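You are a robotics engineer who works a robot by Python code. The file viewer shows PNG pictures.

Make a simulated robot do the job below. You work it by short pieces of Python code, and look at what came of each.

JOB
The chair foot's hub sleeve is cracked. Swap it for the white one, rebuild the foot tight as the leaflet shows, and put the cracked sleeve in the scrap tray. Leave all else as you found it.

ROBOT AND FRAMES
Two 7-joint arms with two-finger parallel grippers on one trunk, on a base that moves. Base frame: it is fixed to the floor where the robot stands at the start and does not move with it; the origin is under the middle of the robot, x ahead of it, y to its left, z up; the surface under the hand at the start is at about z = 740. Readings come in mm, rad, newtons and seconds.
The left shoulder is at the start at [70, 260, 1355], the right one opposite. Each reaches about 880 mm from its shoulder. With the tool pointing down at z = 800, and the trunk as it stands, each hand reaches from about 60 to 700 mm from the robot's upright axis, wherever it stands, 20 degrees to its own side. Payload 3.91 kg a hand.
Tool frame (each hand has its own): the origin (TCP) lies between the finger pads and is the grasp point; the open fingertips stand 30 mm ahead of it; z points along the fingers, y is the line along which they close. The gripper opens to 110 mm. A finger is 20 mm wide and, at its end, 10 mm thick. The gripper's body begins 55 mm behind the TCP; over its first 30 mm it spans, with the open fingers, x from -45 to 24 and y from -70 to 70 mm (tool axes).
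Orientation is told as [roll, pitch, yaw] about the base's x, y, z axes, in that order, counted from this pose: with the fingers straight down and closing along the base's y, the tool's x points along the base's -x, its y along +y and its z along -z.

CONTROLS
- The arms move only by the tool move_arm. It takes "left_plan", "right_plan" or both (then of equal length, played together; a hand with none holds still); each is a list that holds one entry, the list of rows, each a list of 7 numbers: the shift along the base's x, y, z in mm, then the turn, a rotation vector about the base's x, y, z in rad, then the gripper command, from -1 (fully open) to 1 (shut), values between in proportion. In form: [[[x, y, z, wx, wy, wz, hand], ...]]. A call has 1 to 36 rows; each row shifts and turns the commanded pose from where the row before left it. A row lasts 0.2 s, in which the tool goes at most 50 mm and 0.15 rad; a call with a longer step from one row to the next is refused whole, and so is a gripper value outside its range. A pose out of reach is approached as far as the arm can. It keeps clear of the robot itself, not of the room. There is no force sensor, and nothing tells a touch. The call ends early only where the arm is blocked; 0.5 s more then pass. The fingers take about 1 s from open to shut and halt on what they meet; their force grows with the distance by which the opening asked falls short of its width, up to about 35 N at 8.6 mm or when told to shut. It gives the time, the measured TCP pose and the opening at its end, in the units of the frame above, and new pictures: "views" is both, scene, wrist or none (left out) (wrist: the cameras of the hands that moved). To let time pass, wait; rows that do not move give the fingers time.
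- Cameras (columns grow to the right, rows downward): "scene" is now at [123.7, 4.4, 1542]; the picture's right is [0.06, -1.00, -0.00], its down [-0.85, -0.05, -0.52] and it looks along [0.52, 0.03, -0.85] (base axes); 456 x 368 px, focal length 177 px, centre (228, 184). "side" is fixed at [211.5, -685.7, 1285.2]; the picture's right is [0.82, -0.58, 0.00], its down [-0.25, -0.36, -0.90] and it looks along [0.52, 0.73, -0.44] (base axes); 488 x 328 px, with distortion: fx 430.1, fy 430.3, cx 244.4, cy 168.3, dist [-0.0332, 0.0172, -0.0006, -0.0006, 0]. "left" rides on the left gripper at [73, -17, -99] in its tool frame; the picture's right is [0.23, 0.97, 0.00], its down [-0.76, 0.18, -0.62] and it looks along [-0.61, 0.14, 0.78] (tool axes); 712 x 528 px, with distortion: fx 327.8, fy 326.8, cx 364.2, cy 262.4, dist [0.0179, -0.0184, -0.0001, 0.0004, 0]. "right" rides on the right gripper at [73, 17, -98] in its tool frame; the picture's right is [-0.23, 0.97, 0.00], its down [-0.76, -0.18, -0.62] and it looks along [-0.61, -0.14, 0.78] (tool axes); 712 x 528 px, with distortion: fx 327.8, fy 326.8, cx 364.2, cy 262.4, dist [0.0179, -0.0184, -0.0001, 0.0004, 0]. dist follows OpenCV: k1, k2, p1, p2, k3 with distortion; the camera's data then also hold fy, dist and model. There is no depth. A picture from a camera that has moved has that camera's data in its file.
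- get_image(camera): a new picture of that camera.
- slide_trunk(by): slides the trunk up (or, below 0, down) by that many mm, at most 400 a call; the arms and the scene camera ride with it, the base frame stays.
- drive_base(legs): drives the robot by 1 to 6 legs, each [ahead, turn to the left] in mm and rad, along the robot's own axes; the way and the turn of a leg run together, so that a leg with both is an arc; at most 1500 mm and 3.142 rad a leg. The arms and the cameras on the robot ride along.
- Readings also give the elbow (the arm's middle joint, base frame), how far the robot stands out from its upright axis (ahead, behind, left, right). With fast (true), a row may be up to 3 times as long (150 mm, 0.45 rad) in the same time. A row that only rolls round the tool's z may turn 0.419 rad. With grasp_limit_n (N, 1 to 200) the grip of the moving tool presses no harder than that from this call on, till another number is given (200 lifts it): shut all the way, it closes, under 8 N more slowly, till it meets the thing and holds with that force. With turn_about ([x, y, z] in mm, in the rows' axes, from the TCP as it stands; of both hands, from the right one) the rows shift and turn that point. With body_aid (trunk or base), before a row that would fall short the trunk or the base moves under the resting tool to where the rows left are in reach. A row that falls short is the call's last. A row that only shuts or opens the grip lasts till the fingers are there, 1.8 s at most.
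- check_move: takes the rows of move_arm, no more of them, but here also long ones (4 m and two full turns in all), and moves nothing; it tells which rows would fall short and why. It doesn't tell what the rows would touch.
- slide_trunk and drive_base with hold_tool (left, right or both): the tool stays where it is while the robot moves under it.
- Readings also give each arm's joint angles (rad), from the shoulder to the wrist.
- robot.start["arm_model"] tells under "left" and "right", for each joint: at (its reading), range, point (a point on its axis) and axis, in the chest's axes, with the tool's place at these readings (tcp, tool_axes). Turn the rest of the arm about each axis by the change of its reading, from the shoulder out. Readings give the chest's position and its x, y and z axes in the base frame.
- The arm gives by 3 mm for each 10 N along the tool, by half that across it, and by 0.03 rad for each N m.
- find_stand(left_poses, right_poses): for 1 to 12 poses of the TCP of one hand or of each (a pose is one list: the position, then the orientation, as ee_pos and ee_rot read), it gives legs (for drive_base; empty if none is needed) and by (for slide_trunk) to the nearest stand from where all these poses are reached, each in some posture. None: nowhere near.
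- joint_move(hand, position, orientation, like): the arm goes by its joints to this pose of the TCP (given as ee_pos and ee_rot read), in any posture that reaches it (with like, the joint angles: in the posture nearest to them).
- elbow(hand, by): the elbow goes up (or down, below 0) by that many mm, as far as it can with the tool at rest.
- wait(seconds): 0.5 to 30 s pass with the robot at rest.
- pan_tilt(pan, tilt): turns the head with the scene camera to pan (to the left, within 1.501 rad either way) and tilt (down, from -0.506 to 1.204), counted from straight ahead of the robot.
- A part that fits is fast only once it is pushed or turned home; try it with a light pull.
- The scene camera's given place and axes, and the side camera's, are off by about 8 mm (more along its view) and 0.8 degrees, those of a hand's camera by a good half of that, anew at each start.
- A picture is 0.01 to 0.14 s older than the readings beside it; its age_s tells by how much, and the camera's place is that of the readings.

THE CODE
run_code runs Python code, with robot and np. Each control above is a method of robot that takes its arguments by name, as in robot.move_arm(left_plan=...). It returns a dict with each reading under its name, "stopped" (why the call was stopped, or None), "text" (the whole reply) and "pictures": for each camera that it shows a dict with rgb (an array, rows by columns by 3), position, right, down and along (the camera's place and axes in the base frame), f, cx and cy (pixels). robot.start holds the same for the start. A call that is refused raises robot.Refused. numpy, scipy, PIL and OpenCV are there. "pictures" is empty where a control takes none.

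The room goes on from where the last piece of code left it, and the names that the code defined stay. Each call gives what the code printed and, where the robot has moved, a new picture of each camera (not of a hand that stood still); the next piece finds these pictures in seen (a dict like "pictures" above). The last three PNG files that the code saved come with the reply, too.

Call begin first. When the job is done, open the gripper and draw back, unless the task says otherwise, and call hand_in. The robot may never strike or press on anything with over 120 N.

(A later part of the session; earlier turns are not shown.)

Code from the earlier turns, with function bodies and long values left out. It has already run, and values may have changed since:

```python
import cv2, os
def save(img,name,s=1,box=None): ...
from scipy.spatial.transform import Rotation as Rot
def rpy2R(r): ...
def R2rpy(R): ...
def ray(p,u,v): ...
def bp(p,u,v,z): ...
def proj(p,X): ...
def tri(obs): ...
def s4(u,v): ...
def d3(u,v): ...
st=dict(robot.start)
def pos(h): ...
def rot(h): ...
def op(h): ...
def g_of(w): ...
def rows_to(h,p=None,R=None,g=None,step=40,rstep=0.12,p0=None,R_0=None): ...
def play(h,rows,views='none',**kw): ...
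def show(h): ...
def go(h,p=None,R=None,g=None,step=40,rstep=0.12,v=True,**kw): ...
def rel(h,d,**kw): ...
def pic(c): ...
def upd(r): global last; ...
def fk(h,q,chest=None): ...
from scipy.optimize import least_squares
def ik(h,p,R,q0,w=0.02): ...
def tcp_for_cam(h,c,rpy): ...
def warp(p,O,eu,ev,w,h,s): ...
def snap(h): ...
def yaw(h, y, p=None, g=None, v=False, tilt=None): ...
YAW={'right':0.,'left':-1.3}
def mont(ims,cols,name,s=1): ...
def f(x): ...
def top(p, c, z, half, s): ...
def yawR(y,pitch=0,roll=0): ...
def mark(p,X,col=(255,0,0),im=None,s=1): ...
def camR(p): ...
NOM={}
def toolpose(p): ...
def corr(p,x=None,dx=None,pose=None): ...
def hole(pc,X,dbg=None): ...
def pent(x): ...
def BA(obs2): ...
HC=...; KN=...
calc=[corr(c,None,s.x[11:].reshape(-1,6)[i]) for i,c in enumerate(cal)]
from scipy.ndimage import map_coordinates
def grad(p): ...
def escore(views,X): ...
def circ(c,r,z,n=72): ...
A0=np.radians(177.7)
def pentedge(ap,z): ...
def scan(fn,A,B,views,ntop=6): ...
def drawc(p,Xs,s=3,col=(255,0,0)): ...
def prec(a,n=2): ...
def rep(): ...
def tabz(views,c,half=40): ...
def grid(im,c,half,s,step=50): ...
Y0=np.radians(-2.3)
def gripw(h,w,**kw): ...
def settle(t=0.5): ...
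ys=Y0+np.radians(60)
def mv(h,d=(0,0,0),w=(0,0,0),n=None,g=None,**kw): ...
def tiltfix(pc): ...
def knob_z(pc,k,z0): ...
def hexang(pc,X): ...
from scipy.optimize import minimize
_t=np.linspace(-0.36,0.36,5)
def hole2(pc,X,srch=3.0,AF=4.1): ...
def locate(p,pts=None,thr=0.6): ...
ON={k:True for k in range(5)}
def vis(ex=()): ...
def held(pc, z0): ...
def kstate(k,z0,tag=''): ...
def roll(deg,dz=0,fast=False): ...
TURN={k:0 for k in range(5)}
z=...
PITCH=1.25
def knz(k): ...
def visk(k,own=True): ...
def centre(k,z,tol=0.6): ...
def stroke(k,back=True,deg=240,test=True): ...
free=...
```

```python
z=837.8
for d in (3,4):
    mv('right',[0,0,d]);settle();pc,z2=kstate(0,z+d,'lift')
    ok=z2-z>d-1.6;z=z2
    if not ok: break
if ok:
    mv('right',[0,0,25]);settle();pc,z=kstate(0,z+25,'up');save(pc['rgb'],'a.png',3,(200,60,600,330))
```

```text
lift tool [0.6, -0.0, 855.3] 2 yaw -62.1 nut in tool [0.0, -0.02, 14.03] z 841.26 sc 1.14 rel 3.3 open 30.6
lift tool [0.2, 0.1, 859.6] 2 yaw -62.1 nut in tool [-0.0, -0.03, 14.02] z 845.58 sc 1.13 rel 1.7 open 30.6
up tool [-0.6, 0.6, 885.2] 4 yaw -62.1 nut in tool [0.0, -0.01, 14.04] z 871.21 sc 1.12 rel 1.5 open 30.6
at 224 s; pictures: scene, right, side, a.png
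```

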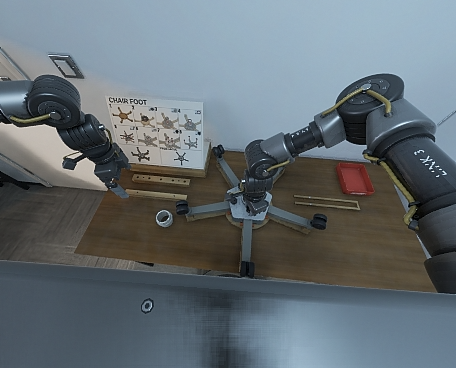

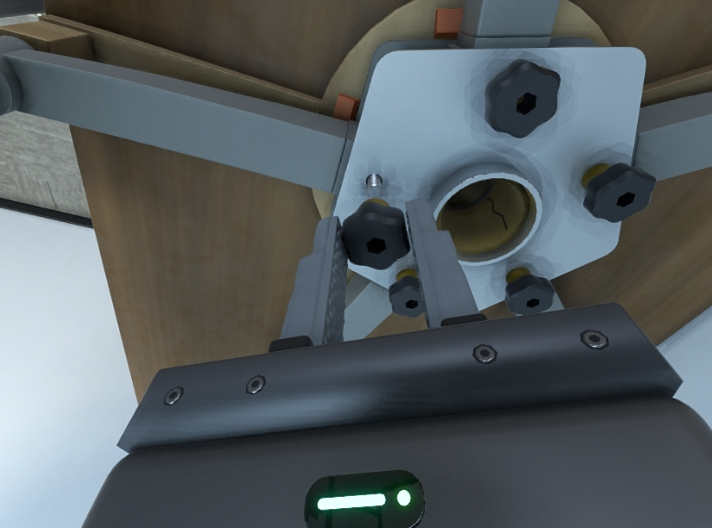

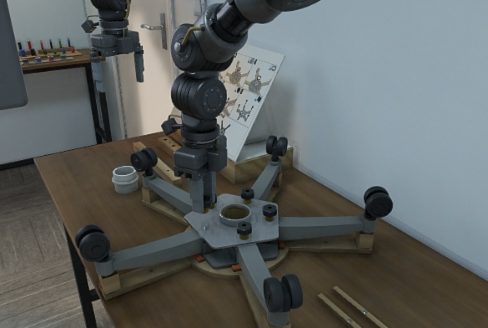

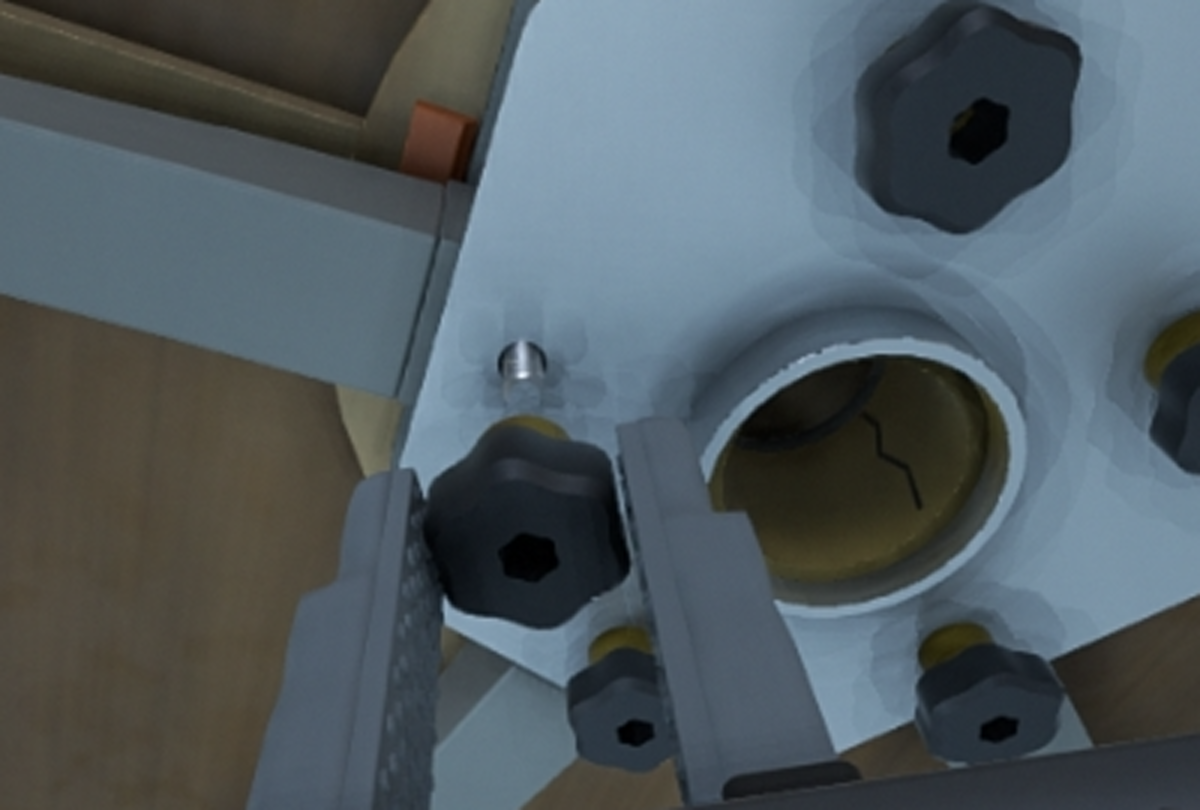

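```python
PARK={0:[605,-450],1:[605,-525],2:[535,-485],3:[465,-450],4:[465,-525]}
YP=np.pi+Y0
ZT=741.
def park(k,off=14.0):
    yaw('right',YP,[600,-150,940])
    yaw('right',YP,[*PARK[k],940])
    yaw('right',YP,[*PARK[k],810]);settle()
    p=corr(snap('right'));zt=ZT+27.7+off
    mv('right',np.r_[PARK[k],zt+4]-p['tp'],tiltfix(p),n=3);settle();p=corr(snap('right'));print(p['tp'],prec(R2rpy(p['tR']),3),st['right_elbow'])
    z0=p['tp'][2]
    for i in range(4):
        mv('right',[0,0,-1.5]);settle();p=corr(snap('right'));print('  ',z0-1.5*(i+1),p['tp'],held(p,p['tp'][2]-off)[0])
    return p
p=park(0)
```

```text
[ 605.8 -450.2  787.6] [-0.0, 0.001, 3.106] [468.5, -536.1, 1223.4]
   786.1319808659282 [ 606.2 -449.9  785.8] [-0.   0.  14.1]
   784.6319808659282 [ 606.5 -450.2  784.4] [ 0.   0.  14.1]
   783.1319808659282 [ 606.  -450.4  783.1] [ 0.   0.  14.1]
   781.6319808659282 [ 605.5 -451.2  781.9] [-0.   0.  14.1]
at 237 s; pictures: scene, right, side
```

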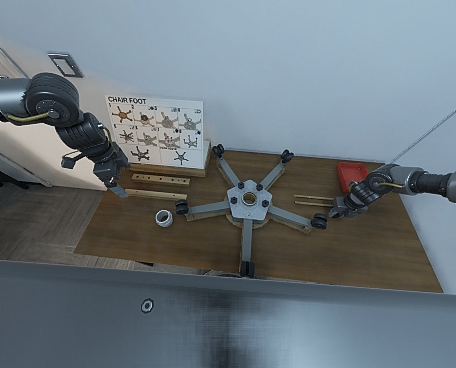

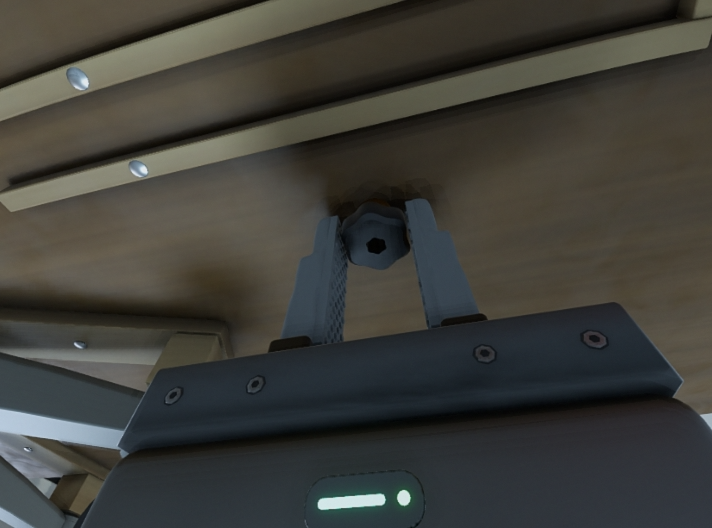

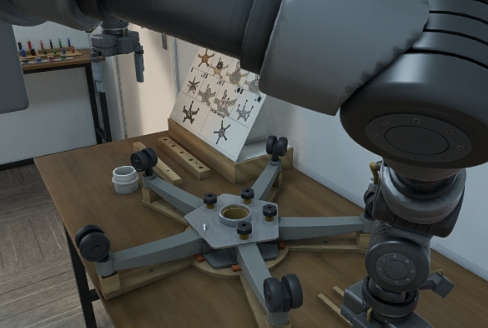

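```python
for i in range(2):
    mv('right',[0,0,-1.5]);settle();p=corr(snap('right'));print('  ',p['tp'],held(p,p['tp'][2]-14)[0])
```

```text
[ 606.1 -450.5  779.9] [-0.   0.  14.1]
   [ 606.1 -450.6  780. ] [ 0.   0.  14.1]
at 239 s; pictures: scene, side
```

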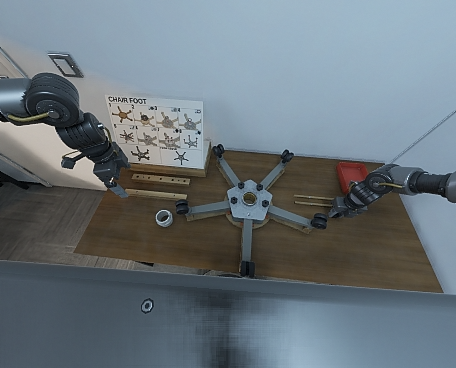

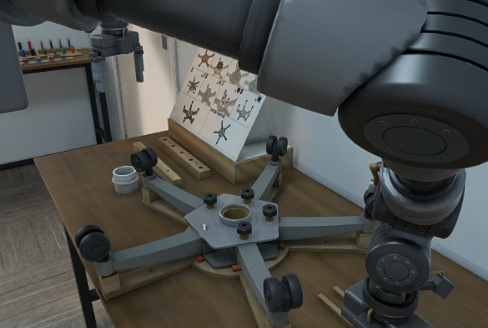

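```python
mv('right',[0,0,1.0]);gripw('right',34);gripw('right',46);settle()
p=corr(snap('right'));print(p['tp'],held(p,766))
mv('right',[0,0,40]);settle();p=corr(snap('right'));print(hole2(p,np.r_[PARK[0],766]))
PK={0:hole2(p,np.r_[PARK[0],766])[0]}
```

```text
[ 605.7 -451.8  778.5] (array([ 0. , -0.7, 12.4]), np.float64(1.1432477831840515), np.float64(0.7742316543098866))
(array([ 605.4, -450.5,  766. ]), np.float64(1.2038763090968132), np.float64(-3.1505637370095343))
at 243 s; pictures: scene, right, side
```

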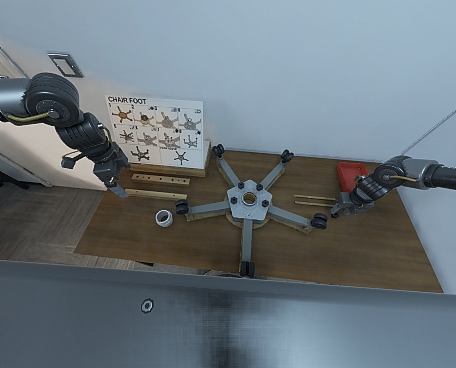

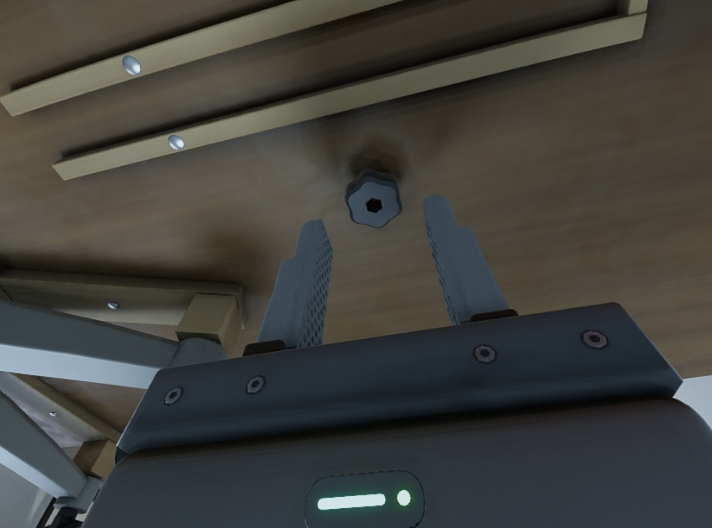

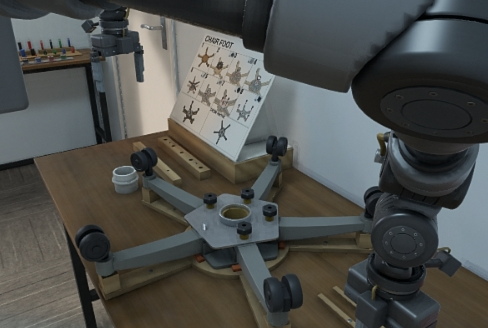

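```python
PITCH=1.0
class Halt(Exception): pass
def upd(r):
    global last
    last=r
    for k,v in r.items():
        if k not in('pictures',): st[k]=v
    bad=[l for l in r['text'].split('\n') if 'short' in l or 'reach' in l or 'block' in l]
    if r.get('stopped') or bad:
        print('!!',r.get('stopped'),bad)
        if STRICT: raise Halt(str(bad))
    return r
STRICT=True
def unscrew(k):
    yaw('right',YAW['right'],np.r_[pos('right')[:2],940],g=g_of(44))
    yaw('right',ys,[KN[k][0],KN[k][1],940])
    yaw('right',ys,[KN[k][0],KN[k][1],872]);settle()
    pc=visk(k);print('above',pc['tp']-np.r_[KN[k][:2],0],pc['n'],st['right_joint angles'])
    mv('right',np.r_[KN[k][:2],845.5]-pc['tp'],tiltfix(pc),n=3)
    ON[k]=False
    for i in range(9):
        free=stroke(k,back=i>0,test=i>=5)
        if free: break
    return free
def liftoff(k):
    pc,z=kstate(k,knz(k)+2,'free')
    for d in (3,4):
        mv('right',[0,0,d]);settle();pc,z2=kstate(k,z+d,'lift')
        ok=z2-z>d-1.8;z=z2
        if not ok: return None
    mv('right',[0,0,25]);settle();pc,z=kstate(k,z+25,'up')
    return pc['tp'][2]-z
if unscrew(1): off=liftoff(1);print(off)
```

```text
above [  0.2   1.1 872.8] 1 [1.377, 0.281, -1.963, 1.7, -1.148, -0.243, 1.969]
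turn 240 tool [0.6, -0.5, 845.6] 1 yaw -62.0 nut in tool [0.0, -0.01, 14.01] z 831.59 sc 1.14 rel -2.0 open 30.7
turn 480 tool [0.9, -0.4, 846.0] 1 yaw -62.1 nut in tool [0.0, 0.01, 13.95] z 832.08 sc 1.14 rel 0.8 open 30.8
turn 720 tool [0.2, 0.3, 847.6] 1 yaw -62.0 nut in tool [-0.0, 0.1, 13.41] z 834.19 sc 1.16 rel 1.5 open 30.6
turn 960 tool [0.6, -0.3, 847.5] 1 yaw -62.0 nut in tool [-0.0, -0.03, 13.61] z 833.85 sc 1.16 rel 1.0 open 30.3
turn 1200 tool [0.4, 0.1, 848.7] 1 yaw -62.1 nut in tool [-0.0, 0.08, 13.33] z 835.38 sc 1.16 rel 3.1 open 30.4
turn 1440 tool [0.3, 0.3, 848.5] 1 yaw -61.9 nut in tool [-0.0, 0.06, 11.61] z 836.86 sc 1.16 rel 1.7 open 30.4
  lift tool [0.2, 0.3, 848.5] 1 yaw -61.9 nut in tool [-0.0, 0.07, 11.65] z 836.89 sc 1.14 rel 0.9 open 30.4
turn 1680 tool [0.7, 0.2, 848.8] 1 yaw -62.2 nut in tool [0.0, 0.07, 12.52] z 836.23 sc 1.15 rel 4.8 open 30.6
  lift tool [0.9, 0.3, 850.8] 1 yaw -62.3 nut in tool [0.0, 0.07, 12.52] z 838.31 sc 1.18 rel 3.8 open 30.6
free tool [0.9, 0.3, 850.8] 1 yaw -62.3 nut in tool [-0.0, 0.05, 12.53] z 838.30 sc 1.16 rel 3.9 open 30.6
lift tool [1.0, -0.5, 854.7] 1 yaw -62.3 nut in tool [0.0, 0.04, 12.53] z 842.17 sc 1.15 rel 4.2 open 30.6
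lift tool [0.8, -0.2, 858.9] 1 yaw -62.3 nut in tool [-0.0, 0.08, 12.54] z 846.32 sc 1.14 rel 4.1 open 30.6
up tool [0.5, 0.7, 884.6] 2 yaw -62.3 nut in tool [-0.0, 0.07, 12.55] z 872.03 sc 1.14 rel 4.5 open 30.6
12.553298755681794
at 367 s; pictures: scene, right, side
```

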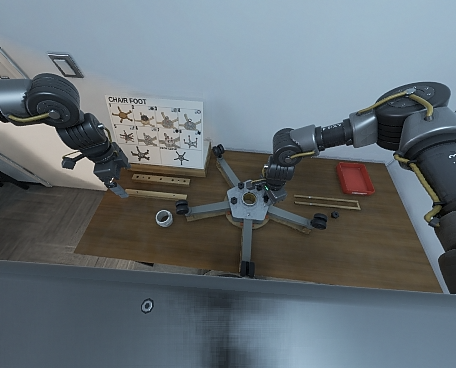

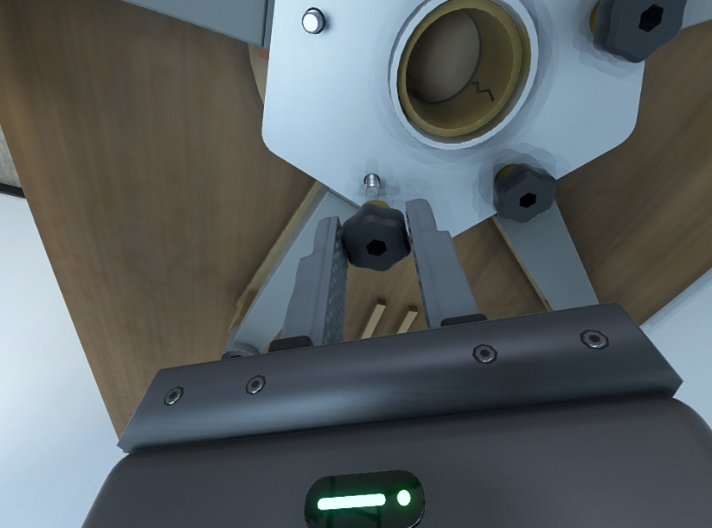

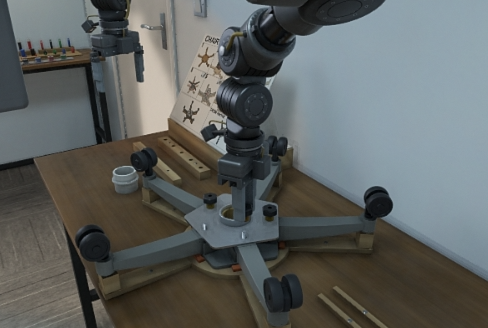

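```python
def park(k,off):
    yaw('right',YAW['right'],np.r_[pos('right')[:2],940])
    yaw('right',YP,[600,-200,940])
    yaw('right',YP,[*PARK[k],940])
    yaw('right',YP,[*PARK[k],815]);settle()
    p=corr(snap('right'));zt=766+off
    mv('right',np.r_[PARK[k],zt+3]-p['tp'],tiltfix(p),n=3);settle();p=corr(snap('right'));print(p['tp'],prec(R2rpy(p['tR']),3),st['right_elbow'])
    zc=p['tp'][2]
    for i in range(6):
        mv('right',[0,0,-1.3]);zc-=1.3;settle();p=corr(snap('right'));print('  %.1f'%zc,p['tp'])
        if p['tp'][2]-zc>1.0 and zc<zt+0.5: break
    gripw('right',34);gripw('right',46);settle()
    mv('right',[0,0,40]);settle();p=corr(snap('right'));r=hole2(p,np.r_[PARK[k],766]);print('parked',r);PK[k]=r[0]
    return p
p=park(1,off);save(p['rgb'],'a.png')
if unscrew(2): off=liftoff(2);print(off)
```

```text
[ 606.2 -525.9  780.3] [-0.001, -0.002, 3.102] [443.3, -547.0, 1217.6]
  779.0 [ 606.2 -525.9  779.8]
  777.7 [ 606.  -525.8  779.8]
parked (array([ 605.2, -526.1,  766. ]), np.float64(1.1872052622338136), np.float64(-0.10128433475496124))
above [ -3.2   0.4 874.1] 2 [1.405, 0.173, -1.95, 1.365, -1.136, -0.084, 1.763]
turn 240 tool [0.2, 0.3, 844.8] 1 yaw -61.8 nut in tool [0.0, 0.09, 12.97] z 831.82 sc 1.17 rel 0.2 open 30.5
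turn 480 tool [0.1, 0.6, 845.4] 1 yaw -61.7 nut in tool [-0.0, 0.09, 12.41] z 832.96 sc 1.15 rel -2.1 open 30.3
turn 720 tool [0.4, -0.1, 847.0] 1 yaw -61.7 nut in tool [-0.0, -0.01, 14.03] z 833.02 sc 1.18 rel 2.9 open 30.5
turn 960 tool [0.4, 0.2, 847.7] 1 yaw -61.9 nut in tool [0.0, 0.05, 13.73] z 834.01 sc 1.15 rel -0.1 open 30.3
turn 1200 tool [0.4, 0.4, 848.2] 1 yaw -61.7 nut in tool [-0.0, 0.03, 13.01] z 835.19 sc 1.19 rel 0.9 open 30.5
turn 1440 tool [0.7, -0.0, 849.2] 1 yaw -61.6 nut in tool [0.0, 0.0, 13.76] z 835.41 sc 1.18 rel 1.4 open 30.3
  lift tool [0.4, -0.0, 850.1] 1 yaw -61.8 nut in tool [0.0, -0.0, 13.77] z 836.31 sc 1.18 rel 0.8 open 30.3
turn 1680 tool [0.3, -0.1, 848.8] 1 yaw -62.1 nut in tool [-0.0, 0.07, 12.07] z 836.69 sc 1.16 rel 1.6 open 30.3
  lift tool [0.4, -0.0, 850.8] 1 yaw -62.2 nut in tool [0.0, 0.06, 12.03] z 838.81 sc 1.18 rel 2.4 open 30.3
free tool [0.4, -0.0, 850.8] 1 yaw -62.2 nut in tool [-0.0, 0.05, 12.04] z 838.80 sc 1.16 rel 3.2 open 30.3
lift tool [0.2, -0.2, 853.8] 1 yaw -62.2 nut in tool [0.0, 0.06, 12.05] z 841.71 sc 1.19 rel 1.0 open 30.3
lift tool [-0.7, -0.3, 858.2] 1 yaw -62.2 nut in tool [-0.0, 0.07, 12.05] z 846.19 sc 1.18 rel 2.2 open 30.3
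up tool [0.3, 1.0, 883.8] 1 yaw -62.2 nut in tool [0.0, 0.07, 12.08] z 871.68 sc 1.14 rel 1.8 open 30.3
12.080850854119262
at 503 s; pictures: scene, right, side, a.png
```

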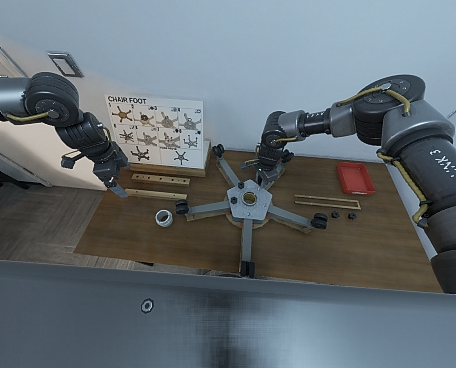

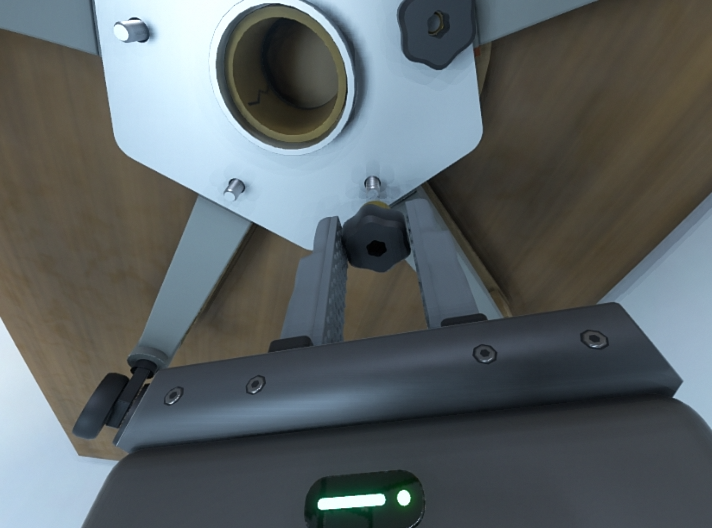

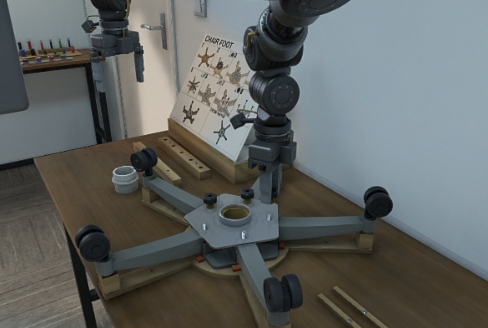

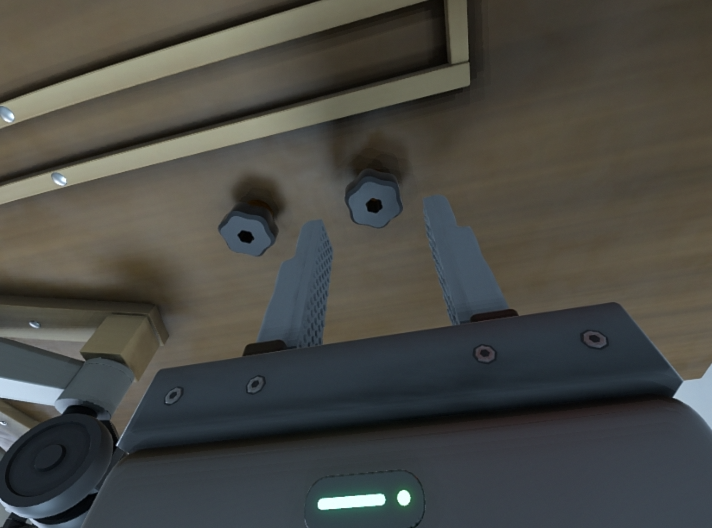

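```python
p=park(2,off);save(p['rgb'],'a.png')
if unscrew(3): off=liftoff(3);print(off)
```

```text
[ 536.5 -484.1  781.5] [-0.002, -0.0, 3.095] [407.1, -575.3, 1218.5]
  780.2 [ 536.5 -484.2  781.3]
  778.9 [ 536.4 -484.4  780.3]
  777.6 [ 536.3 -484.4  780.2]
parked (array([ 534.5, -483.8,  766. ]), np.float64(1.12938139885664), np.float64(-1.5867394099797778))
above [ -1.3   0.3 872.4] 2 [1.398, -0.051, -1.981, 1.143, -1.131, 0.007, 1.798]
turn 240 tool [-0.7, -0.1, 844.5] 1 yaw -62.1 nut in tool [0.0, 0.1, 12.65] z 831.85 sc 1.15 rel 2.1 open 30.9
turn 480 tool [-0.3, -0.6, 845.6] 1 yaw -62.4 nut in tool [-0.0, -0.02, 13.78] z 831.82 sc 1.13 rel 0.2 open 30.3
turn 720 tool [-0.5, -0.1, 846.2] 1 yaw -62.3 nut in tool [0.0, -0.01, 12.98] z 833.25 sc 1.14 rel 1.3 open 30.3
turn 960 tool [-0.1, -0.1, 847.7] 1 yaw -62.0 nut in tool [0.0, 0.01, 13.2] z 834.52 sc 1.14 rel 3.5 open 30.3
turn 1200 tool [0.1, -0.5, 848.8] 1 yaw -62.4 nut in tool [0.0, -0.09, 14.39] z 834.45 sc 1.14 rel 1.2 open 30.5
turn 1440 tool [-0.0, -0.4, 849.6] 1 yaw -62.2 nut in tool [-0.0, -0.04, 13.63] z 835.99 sc 1.15 rel 2.2 open 30.4
  lift tool [0.0, -0.4, 849.7] 1 yaw -62.2 nut in tool [-0.0, -0.05, 13.63] z 836.02 sc 1.14 rel 1.5 open 30.4
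turn 1680 tool [0.3, -0.1, 849.8] 1 yaw -62.4 nut in tool [0.0, -0.03, 13.13] z 836.67 sc 1.16 rel 2.0 open 30.5
  lift tool [0.0, -0.6, 851.1] 1 yaw -62.4 nut in tool [0.0, -0.0, 13.13] z 838.01 sc 1.17 rel 3.8 open 30.5
turn 1920 tool [0.1, -0.6, 850.2] 1 yaw -62.4 nut in tool [-0.0, -0.05, 13.68] z 836.53 sc 1.16 rel 2.5 open 30.3
  lift tool [0.1, -0.7, 852.3] 1 yaw -62.4 nut in tool [-0.0, -0.04, 13.69] z 838.58 sc 1.18 rel 1.1 open 30.3
free tool [0.1, -0.7, 852.3] 1 yaw -62.4 nut in tool [0.0, -0.06, 13.68] z 838.59 sc 1.15 rel 2.5 open 30.3
lift tool [-0.8, -0.6, 855.9] 1 yaw -62.4 nut in tool [-0.0, -0.06, 13.67] z 842.19 sc 1.16 rel 2.1 open 30.3
lift tool [-0.6, -0.5, 859.6] 1 yaw -62.4 nut in tool [0.0, -0.06, 13.69] z 845.87 sc 1.14 rel 2.9 open 30.3
up tool [-0.8, -0.7, 884.6] 1 yaw -62.3 nut in tool [-0.0, -0.06, 13.67] z 870.95 sc 1.12 rel 1.2 open 30.3
13.673303574353895
at 660 s; pictures: scene, right, side, a.png
```

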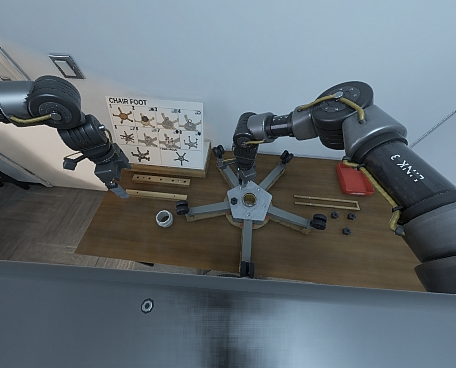

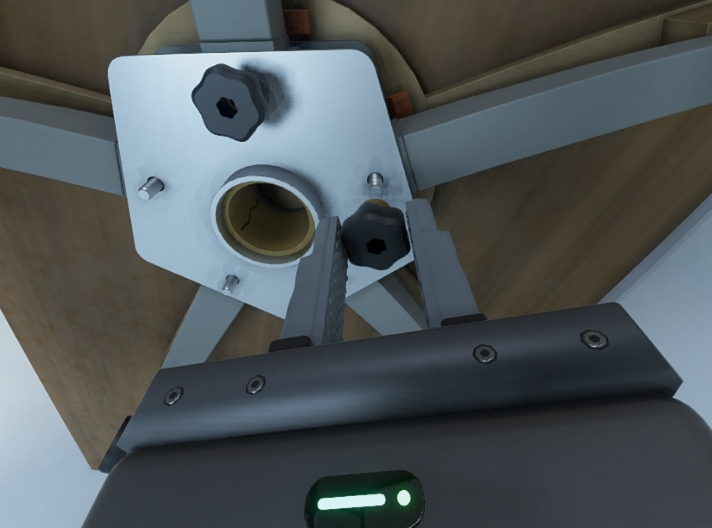

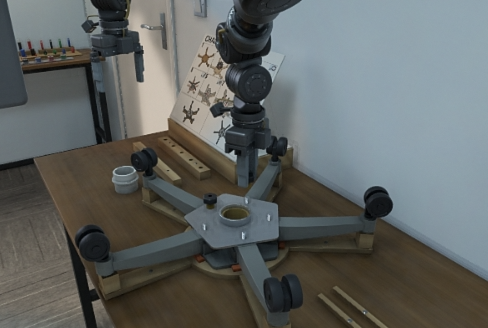

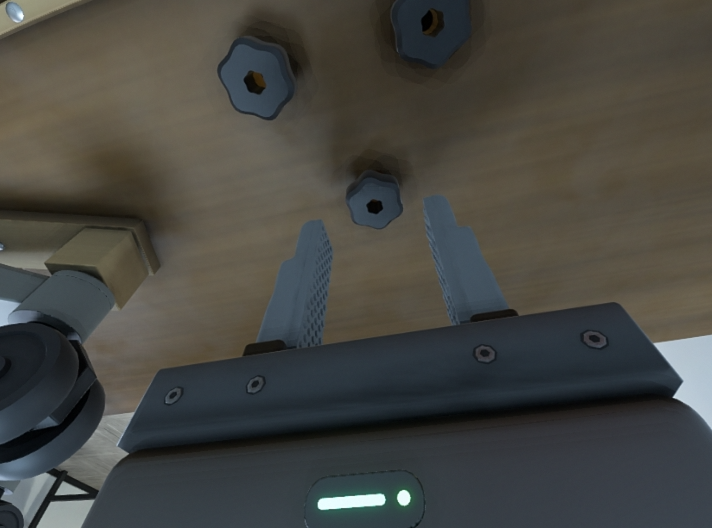

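```python
PARK[3]=[465,-480];PARK[4]=[530,-560]
p=park(3,off);save(p['rgb'],'a.png')
if unscrew(4): off=liftoff(4);print(off)
```

```text
[ 463.6 -479.5  783.7] [0.001, -0.002, 3.103] [372.4, -598.8, 1232.8]
  782.4 [ 464.3 -479.7  782.2]
  781.1 [ 464.7 -479.1  779.9]
  779.8 [ 464.8 -479.1  779.8]
  778.5 [ 465.6 -479.6  781.3]
parked (array([ 464.1, -478.7,  766. ]), np.float64(1.029446045557658), np.float64(-0.03370006780437507))
above [  2.   -0.2 874.2] 1 [1.396, -0.068, -1.991, 1.417, -1.14, -0.11, 2.063]
turn 240 tool [-0.7, 0.1, 844.4] 0 yaw -62.0 nut in tool [-0.0, 0.05, 13.12] z 831.24 sc 1.16 rel -0.2 open 30.4
turn 480 tool [-0.2, -0.1, 845.7] 0 yaw -62.0 nut in tool [-0.0, -0.02, 14.43] z 831.27 sc 1.12 rel 0.4 open 30.4
turn 720 tool [-1.7, 0.3, 845.9] 0 yaw -62.1 nut in tool [-0.0, 0.03, 12.96] z 832.92 sc 1.13 rel 0.7 open 30.3
turn 960 tool [-1.1, 0.1, 847.9] 0 yaw -62.0 nut in tool [0.0, 0.02, 13.22] z 834.67 sc 1.17 rel 3.8 open 30.5
turn 1200 tool [-1.9, 0.5, 847.7] 0 yaw -62.1 nut in tool [-0.0, 0.08, 12.46] z 835.21 sc 1.14 rel 1.4 open 30.3
turn 1440 tool [-1.5, -0.5, 849.4] 0 yaw -62.1 nut in tool [0.0, -0.03, 13.42] z 835.95 sc 1.13 rel 2.0 open 30.5
  lift tool [-1.7, -0.8, 848.5] 0 yaw -62.3 nut in tool [-0.0, -0.07, 13.39] z 835.15 sc 1.12 rel 3.6 open 30.5
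turn 1680 tool [-0.3, -0.2, 848.3] 0 yaw -62.2 nut in tool [0.0, -0.22, 14.18] z 834.11 sc 1.15 rel 2.8 open 30.4
  lift tool [-0.3, 0.1, 851.6] 0 yaw -62.3 nut in tool [0.0, -0.21, 14.19] z 837.39 sc 1.18 rel 3.1 open 30.4
free tool [-0.3, 0.1, 851.6] 0 yaw -62.3 nut in tool [-0.0, -0.21, 14.17] z 837.41 sc 1.15 rel 2.3 open 30.4
lift tool [-0.9, 0.0, 854.9] 0 yaw -62.4 nut in tool [-0.0, -0.19, 14.15] z 840.71 sc 1.16 rel 3.6 open 30.4
lift tool [-0.8, 0.6, 858.1] 0 yaw -62.3 nut in tool [0.0, -0.2, 14.17] z 843.95 sc 1.17 rel 3.7 open 30.4
up tool [-1.6, 0.6, 884.4] 0 yaw -62.4 nut in tool [-0.0, -0.19, 14.19] z 870.17 sc 1.16 rel 2.4 open 30.4
14.187120426423348
at 798 s; pictures: scene, right, side, a.png
```

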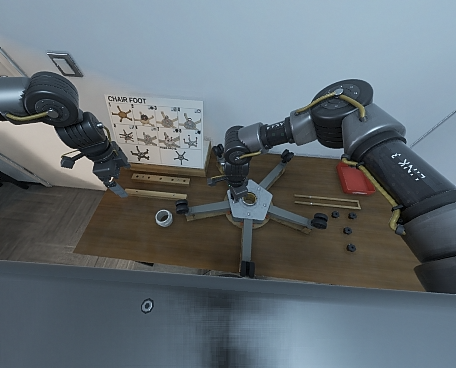

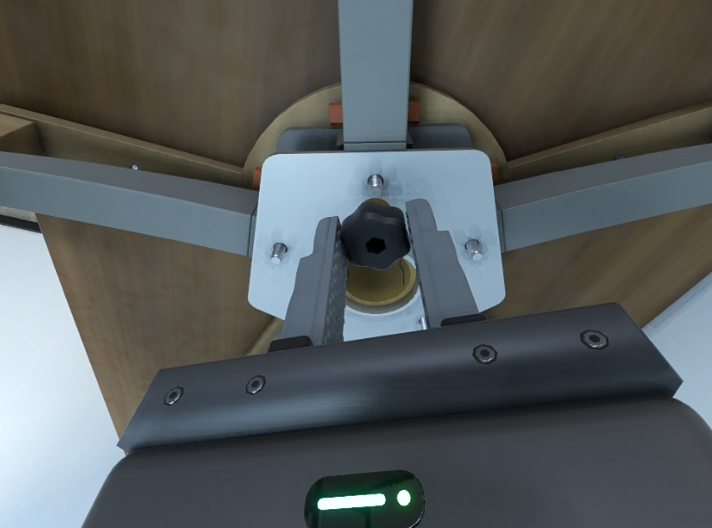

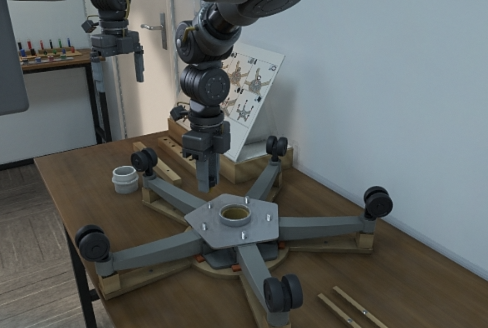

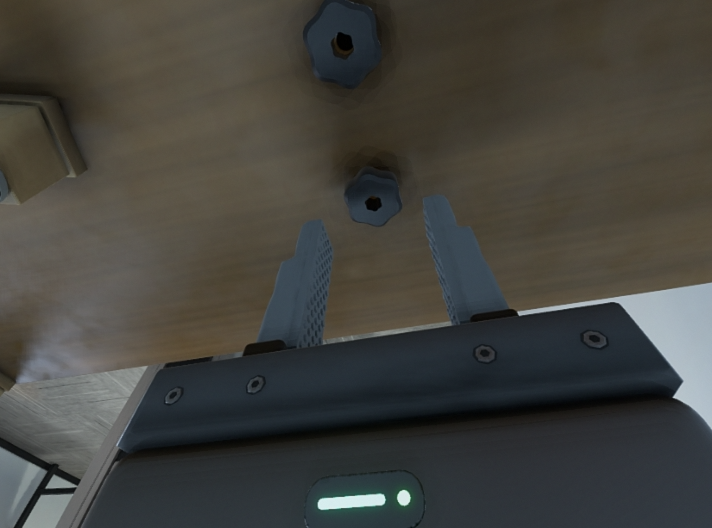

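```python
p=park(4,off)
yaw('right',YP,[520,-505,870]);settle();p=corr(snap('right'))
for k in range(5): print(k,hole2(p,PK[k]))
save(grid(top(p,[535,-505],766,110,4),[535,-505],110,4),'a.png')
```

```text
[ 530.1 -559.4  783.6] [-0.0, 0.003, 3.101] [385.8, -593.3, 1231.9]
  782.3 [ 529.4 -560.8  781.8]
  781.0 [ 529.4 -560.4  781.3]
  779.7 [ 530.1 -560.2  779.8]
  778.4 [ 530.1 -560.3  779.7]
parked (array([ 530.7, -561.1,  766. ]), np.float64(1.1460946964720884), np.float64(-0.1684405222431664))
0 (array([ 604.5, -451.7,  766. ]), np.float64(1.0444769912709793), np.float64(-1.5202044739321963))
1 (array([ 607.8, -523.5,  766. ]), np.float64(0.08485233787492913), np.float64(10.0))
2 (array([ 534.6, -485. ,  766. ]), np.float64(0.917924269537131), np.float64(-0.3331171431076676))
3 (array([ 464.5, -479.5,  766. ]), np.float64(0.9944103719045718), np.float64(0.0438695633367594))
4 (array([ 530. , -560.8,  766. ]), np.float64(0.8572010420262813), np.float64(-1.4597453035537988))
at 817 s; pictures: scene, right, side, a.png
```

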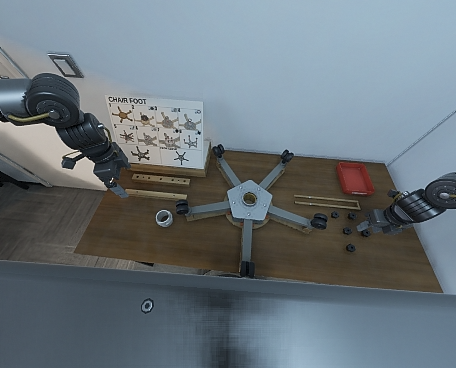

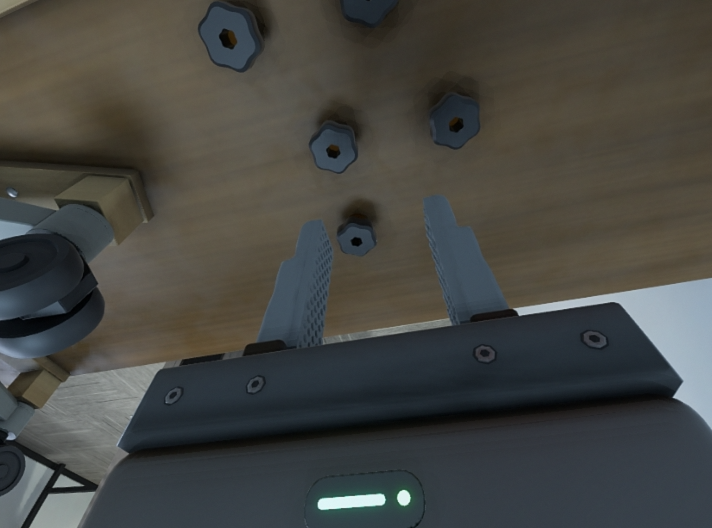

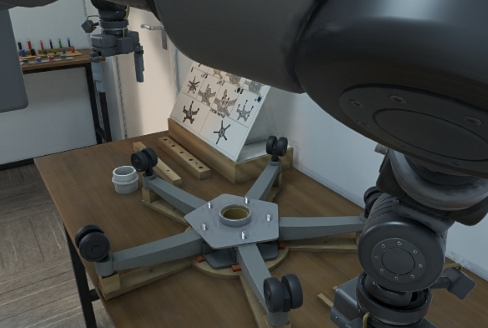

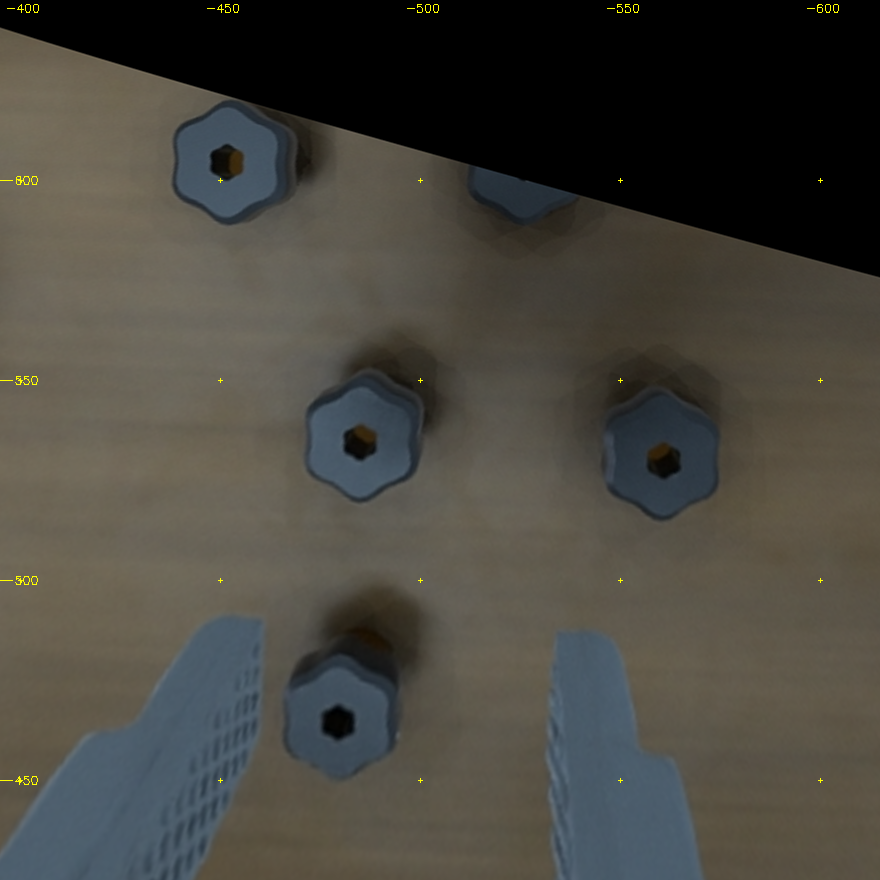

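```python
def gray(p):
    if 'gr' not in p: p['gr']=cv2.GaussianBlur(p['rgb'].astype(np.float32),(0,0),0.7)
    return p['gr']
def edges(pc,X,T,rng=4.,minmag=2.5,mask=True):
    # X points, T tangents; returns idx, found uv, normal
    uv=proj(pc,X);t=proj(pc,X+0.2*T)-uv;t/=np.linalg.norm(t,axis=1)[:,None];nn=np.c_[-t[:,1],t[:,0]]
    s=np.arange(-rng-1,rng+1.01,0.25);g=gray(pc)
    P_=uv[:,None,:]+s[None,:,None]*nn[:,None,:]
    prof=np.stack([map_coordinates(g[...,c],[P_[...,1],P_[...,0]],order=1,mode='nearest') for c in range(3)],-1)
    d=np.linalg.norm(prof[:,4:]-prof[:,:-4],axis=2);ss=s[2:-2]
    w=np.exp(-0.5*(ss/rng)**2)
    j=(d*w).argmax(1);ok=(j>0)&(j<len(ss)-1);j=np.clip(j,1,len(ss)-2);i=np.arange(len(X))
    a,b,c=d[i,j-1],d[i,j],d[i,j+1];den=a-2*b+c
    off=ss[j]+0.25*np.clip(0.5*(a-c)/np.where(np.abs(den)<1e-6,-1e-6,den),-1,1)
    ok&=(b>minmag)&(uv[:,0]>6)&(uv[:,0]<705)&(uv[:,1]>6)&(uv[:,1]<330)
    return np.nonzero(ok)[0],(uv+off[:,None]*nn)[ok],nn[ok]
def circT(c,r,z,n=48):
    a=np.linspace(0,2*np.pi,n,endpoint=False);return circ(c,r,z,n),np.c_[-np.sin(a),np.cos(a),0*a]
def plate_model(c=None,a0=None,z=804.,ap=87.,rc=29.25,zc=16.):
    c=HC if c is None else c;a0=A0 if a0 is None else a0
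    X=[];T=[]
    for k in range(5):
        a=a0+k*2*np.pi/5;u=np.array([np.cos(a),np.sin(a),0]);t=np.array([-u[1],u[0],0])
        for sd in np.arange(-52,53,8): X.append(np.array([c[0],c[1],z])+ap*u+sd*t);T.append(t)
    x,t=circT(c,rc,z+zc)
    return np.vstack([X,x]),np.vstack([T,t])
def fitmodel(views,fn,x0,prior=None,rngs=(6,3,2),v=True):
    # fn(x,i)->(camera,X,T)
    x=np.array(x0,float);x00=x.copy()
    for rng in rngs:
        E=[edges(*fn(x,i),rng=rng) for i in range(len(views))]
        def f(x):
            out=[]
            for i,(idx,uv,nn) in enumerate(E):
                pc,X,T=fn(x,i);out.append(((proj(pc,X[idx])-uv)*nn).sum(1)/0.4)
            if prior is not None: out.append((x-x00)/prior)
            return np.concatenate(out)
        s=least_squares(f,x,loss='soft_l1' if rng>3 else 'cauchy',x_scale='jac');x=s.x
    n=sum(len(e[0]) for e in E)
    if v: print('fit n',n,'med px %.2f'%(np.median(np.abs(s.fun[:n]))*.4),'inl %.2f'%np.mean(np.abs(s.fun[:n])<1.5))
    return x
x=fitmodel(calc,lambda x,i:(calc[i],*plate_model(x[:2],x[2],x[3],x[4],x[5],x[6])),[HC[0],HC[1],A0,804,87,29.25,16]);print(prec(x,3))
PL0=x.copy()
def plate_m(c=None,a0=None,z=None): return plate_model(PL0[:2] if c is None else c,PL0[2] if a0 is None else a0,PL0[3] if z is None else z,PL0[4],PL0[5],PL0[6])
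yaw('right',YP,[520,-450,950],g=-1)
bare=[]
for y,pp in [(YP,[640,-62,900]),(4.9,[632,-62,900]),(1.3,[632,-62,900])]:
    yaw('right',y,np.array(pp)+[0,0,40]);yaw('right',y,pp);settle();p=snap('right')
    dx=fitmodel([p],lambda x,i:(corr(p,None,x),*plate_m()),np.zeros(6),np.array([1,1,1,2,2,2.]));print(dx)
    bare.append(corr(p,None,dx))
print('stud tops');scan(lambda r,z:np.vstack([circ(KN[k],r,z,16) for k in range(5)]),np.arange(2,6,.25),np.arange(802,822,.5),bare,4)
yaw('right',2.0,[560,-380,1000])
mont([top(b,HC,804,110,3) for b in bare[:2]],2,'a.png')
```

```text
fit n 903 med px 0.16 inl 0.93
[632.317, -61.665, 3.101, 804.19, 86.995, 29.294, 15.604]
fit n 111 med px 0.14 inl 0.98
[ 0.5  0.3 -0.3  1.7  0.5 -0.2]
fit n 107 med px 0.15 inl 1.00
[ 0.6  1.   0.8  0.8 -0.1 -1. ]
fit n 103 med px 0.17 inl 0.98
[-0.5  0.2  1.1 -0.1 -0.2  0.5]
stud tops
   5.0 804.0 16.77
   3.75 806.5 13.9
   3.0 818.0 12.27
at 836 s; pictures: scene, right, side, a.png
```

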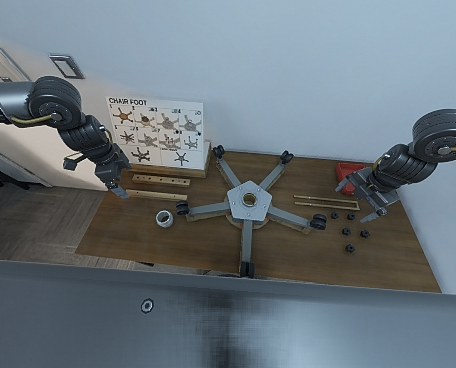

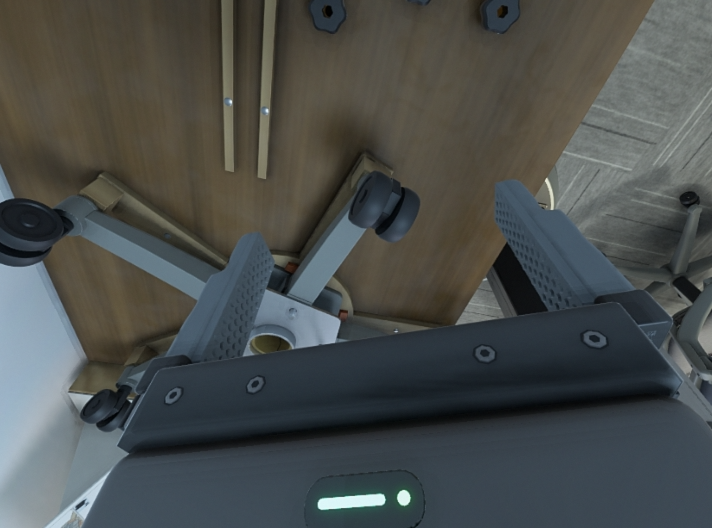

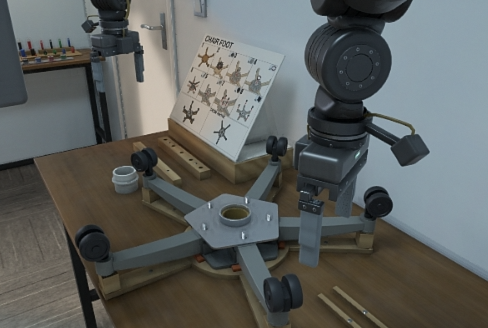

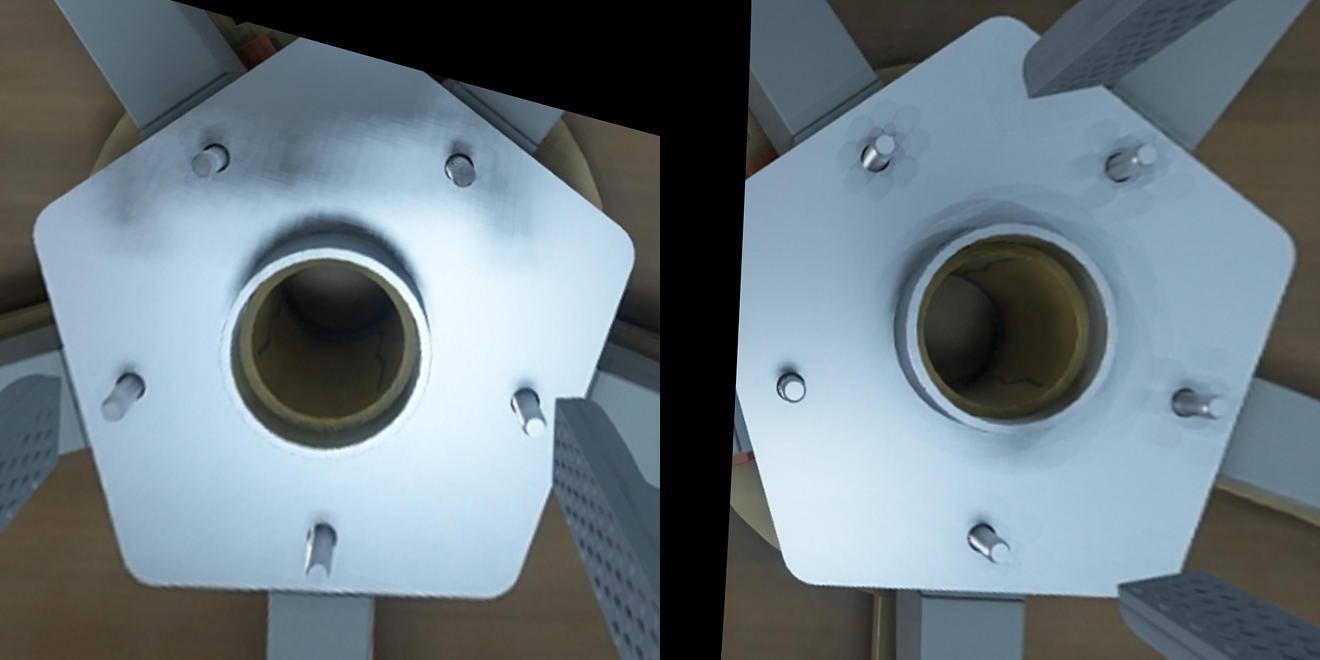

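```python
show('left');YAW['left']=-1.3
yaw('left',-1.3,[600,200,990],v=True)
calL=[]
for y,pp in [(-1.0,[632,-62,950]),(-1.0,[632,-62,890]),(-2.2,[632,-62,900]),(-3.3,[632,-62,920]),(-4.4,[632,-62,890]),(-5.4,[632,-62,910])]:
    yaw('left',y,pp,v=True);settle();calL.append(snap('left'))
yaw('left',-1.57,[632,-62,930])
for R,pp in [(yawR(-1.57,-0.4),[632,-45,890]),(yawR(-1.57,0,0.35),[632,-62,910])]:
    go('left',pp,R);settle();calL.append(snap('left'))
yaw('left',-1.57,[632,-62,930])
NOM['left']=(np.array([73,-17,-99.]),Rot.from_matrix([c['tR'].T@camR(c) for c in calL]).mean().as_matrix())
print(np.mean([c['tR'].T@(c['position']-c['tp']) for c in calL],0))
mont([drawc(corr(c),[plate_m()[0]],1)[:350] for c in calL],2,'a.png')
save(calL[0]['rgb'],'b.png',3,(150,150,650,384))
```

```text
left pos [ 581.4  378.8 1018.6] rpy [-0.003, 0.001, -1.295] open 110.3 q [1.693, 1.004, -1.901, 2.077, -1.34, -0.049, 1.332] t 836.2
left pos [598.  202.  992.2] rpy [-0.002, -0.002, -1.294] open 110.3 q [1.662, 0.503, -1.958, 2.037, -1.225, -0.079, 1.782] t 837.8
left pos [634.9 -62.4 947.9] rpy [0.0, 0.004, -1.004] open 110.3 q [1.527, -0.218, -1.939, 1.285, -1.218, 0.059, 2.089] t 839.8
left pos [630.  -62.2 889.3] rpy [0.0, 0.002, -1.004] open 110.3 q [1.412, -0.237, -2.004, 1.187, -1.15, 0.0, 2.025] t 841.2
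left pos [632.8 -60.5 899.6] rpy [-0.006, -0.004, -2.195] open 110.3 q [1.499, -0.258, -2.124, 1.234, -1.04, 0.108, 0.916] t 843.9
left pos [634.1 -62.8 921.5] rpy [0.003, -0.001, 2.976] open 110.3 q [1.574, -0.258, -2.128, 1.302, -1.028, 0.147, -0.138] t 846.7
left pos [631.3 -61.7 889.8] rpy [0.003, 0.0, 1.878] open 110.3 q [1.494, -0.257, -2.11, 1.241, -1.052, 0.093, -1.29] t 849.3
left pos [633.1 -63.3 908.6] rpy [0.0, 0.003, 0.879] open 110.3 q [1.559, -0.257, -2.121, 1.295, -1.037, 0.131, -2.241] t 851.8
left pos [633.1 -41.8 891.6] rpy [0.0, -0.398, -1.572] open 110.3 q [1.335, 0.117, -1.859, 1.504, -0.846, -0.124, 1.316] t 859.5
left pos [632.8 -62.5 912.9] rpy [0.353, 0.003, -1.573] open 110.3 q [1.442, -0.23, -1.979, 1.468, -1.236, -0.435, 1.717] t 861.5
[ 73.4 -17.  -99.3]
at 863 s; pictures: scene, left, side, a.png, b.png
```

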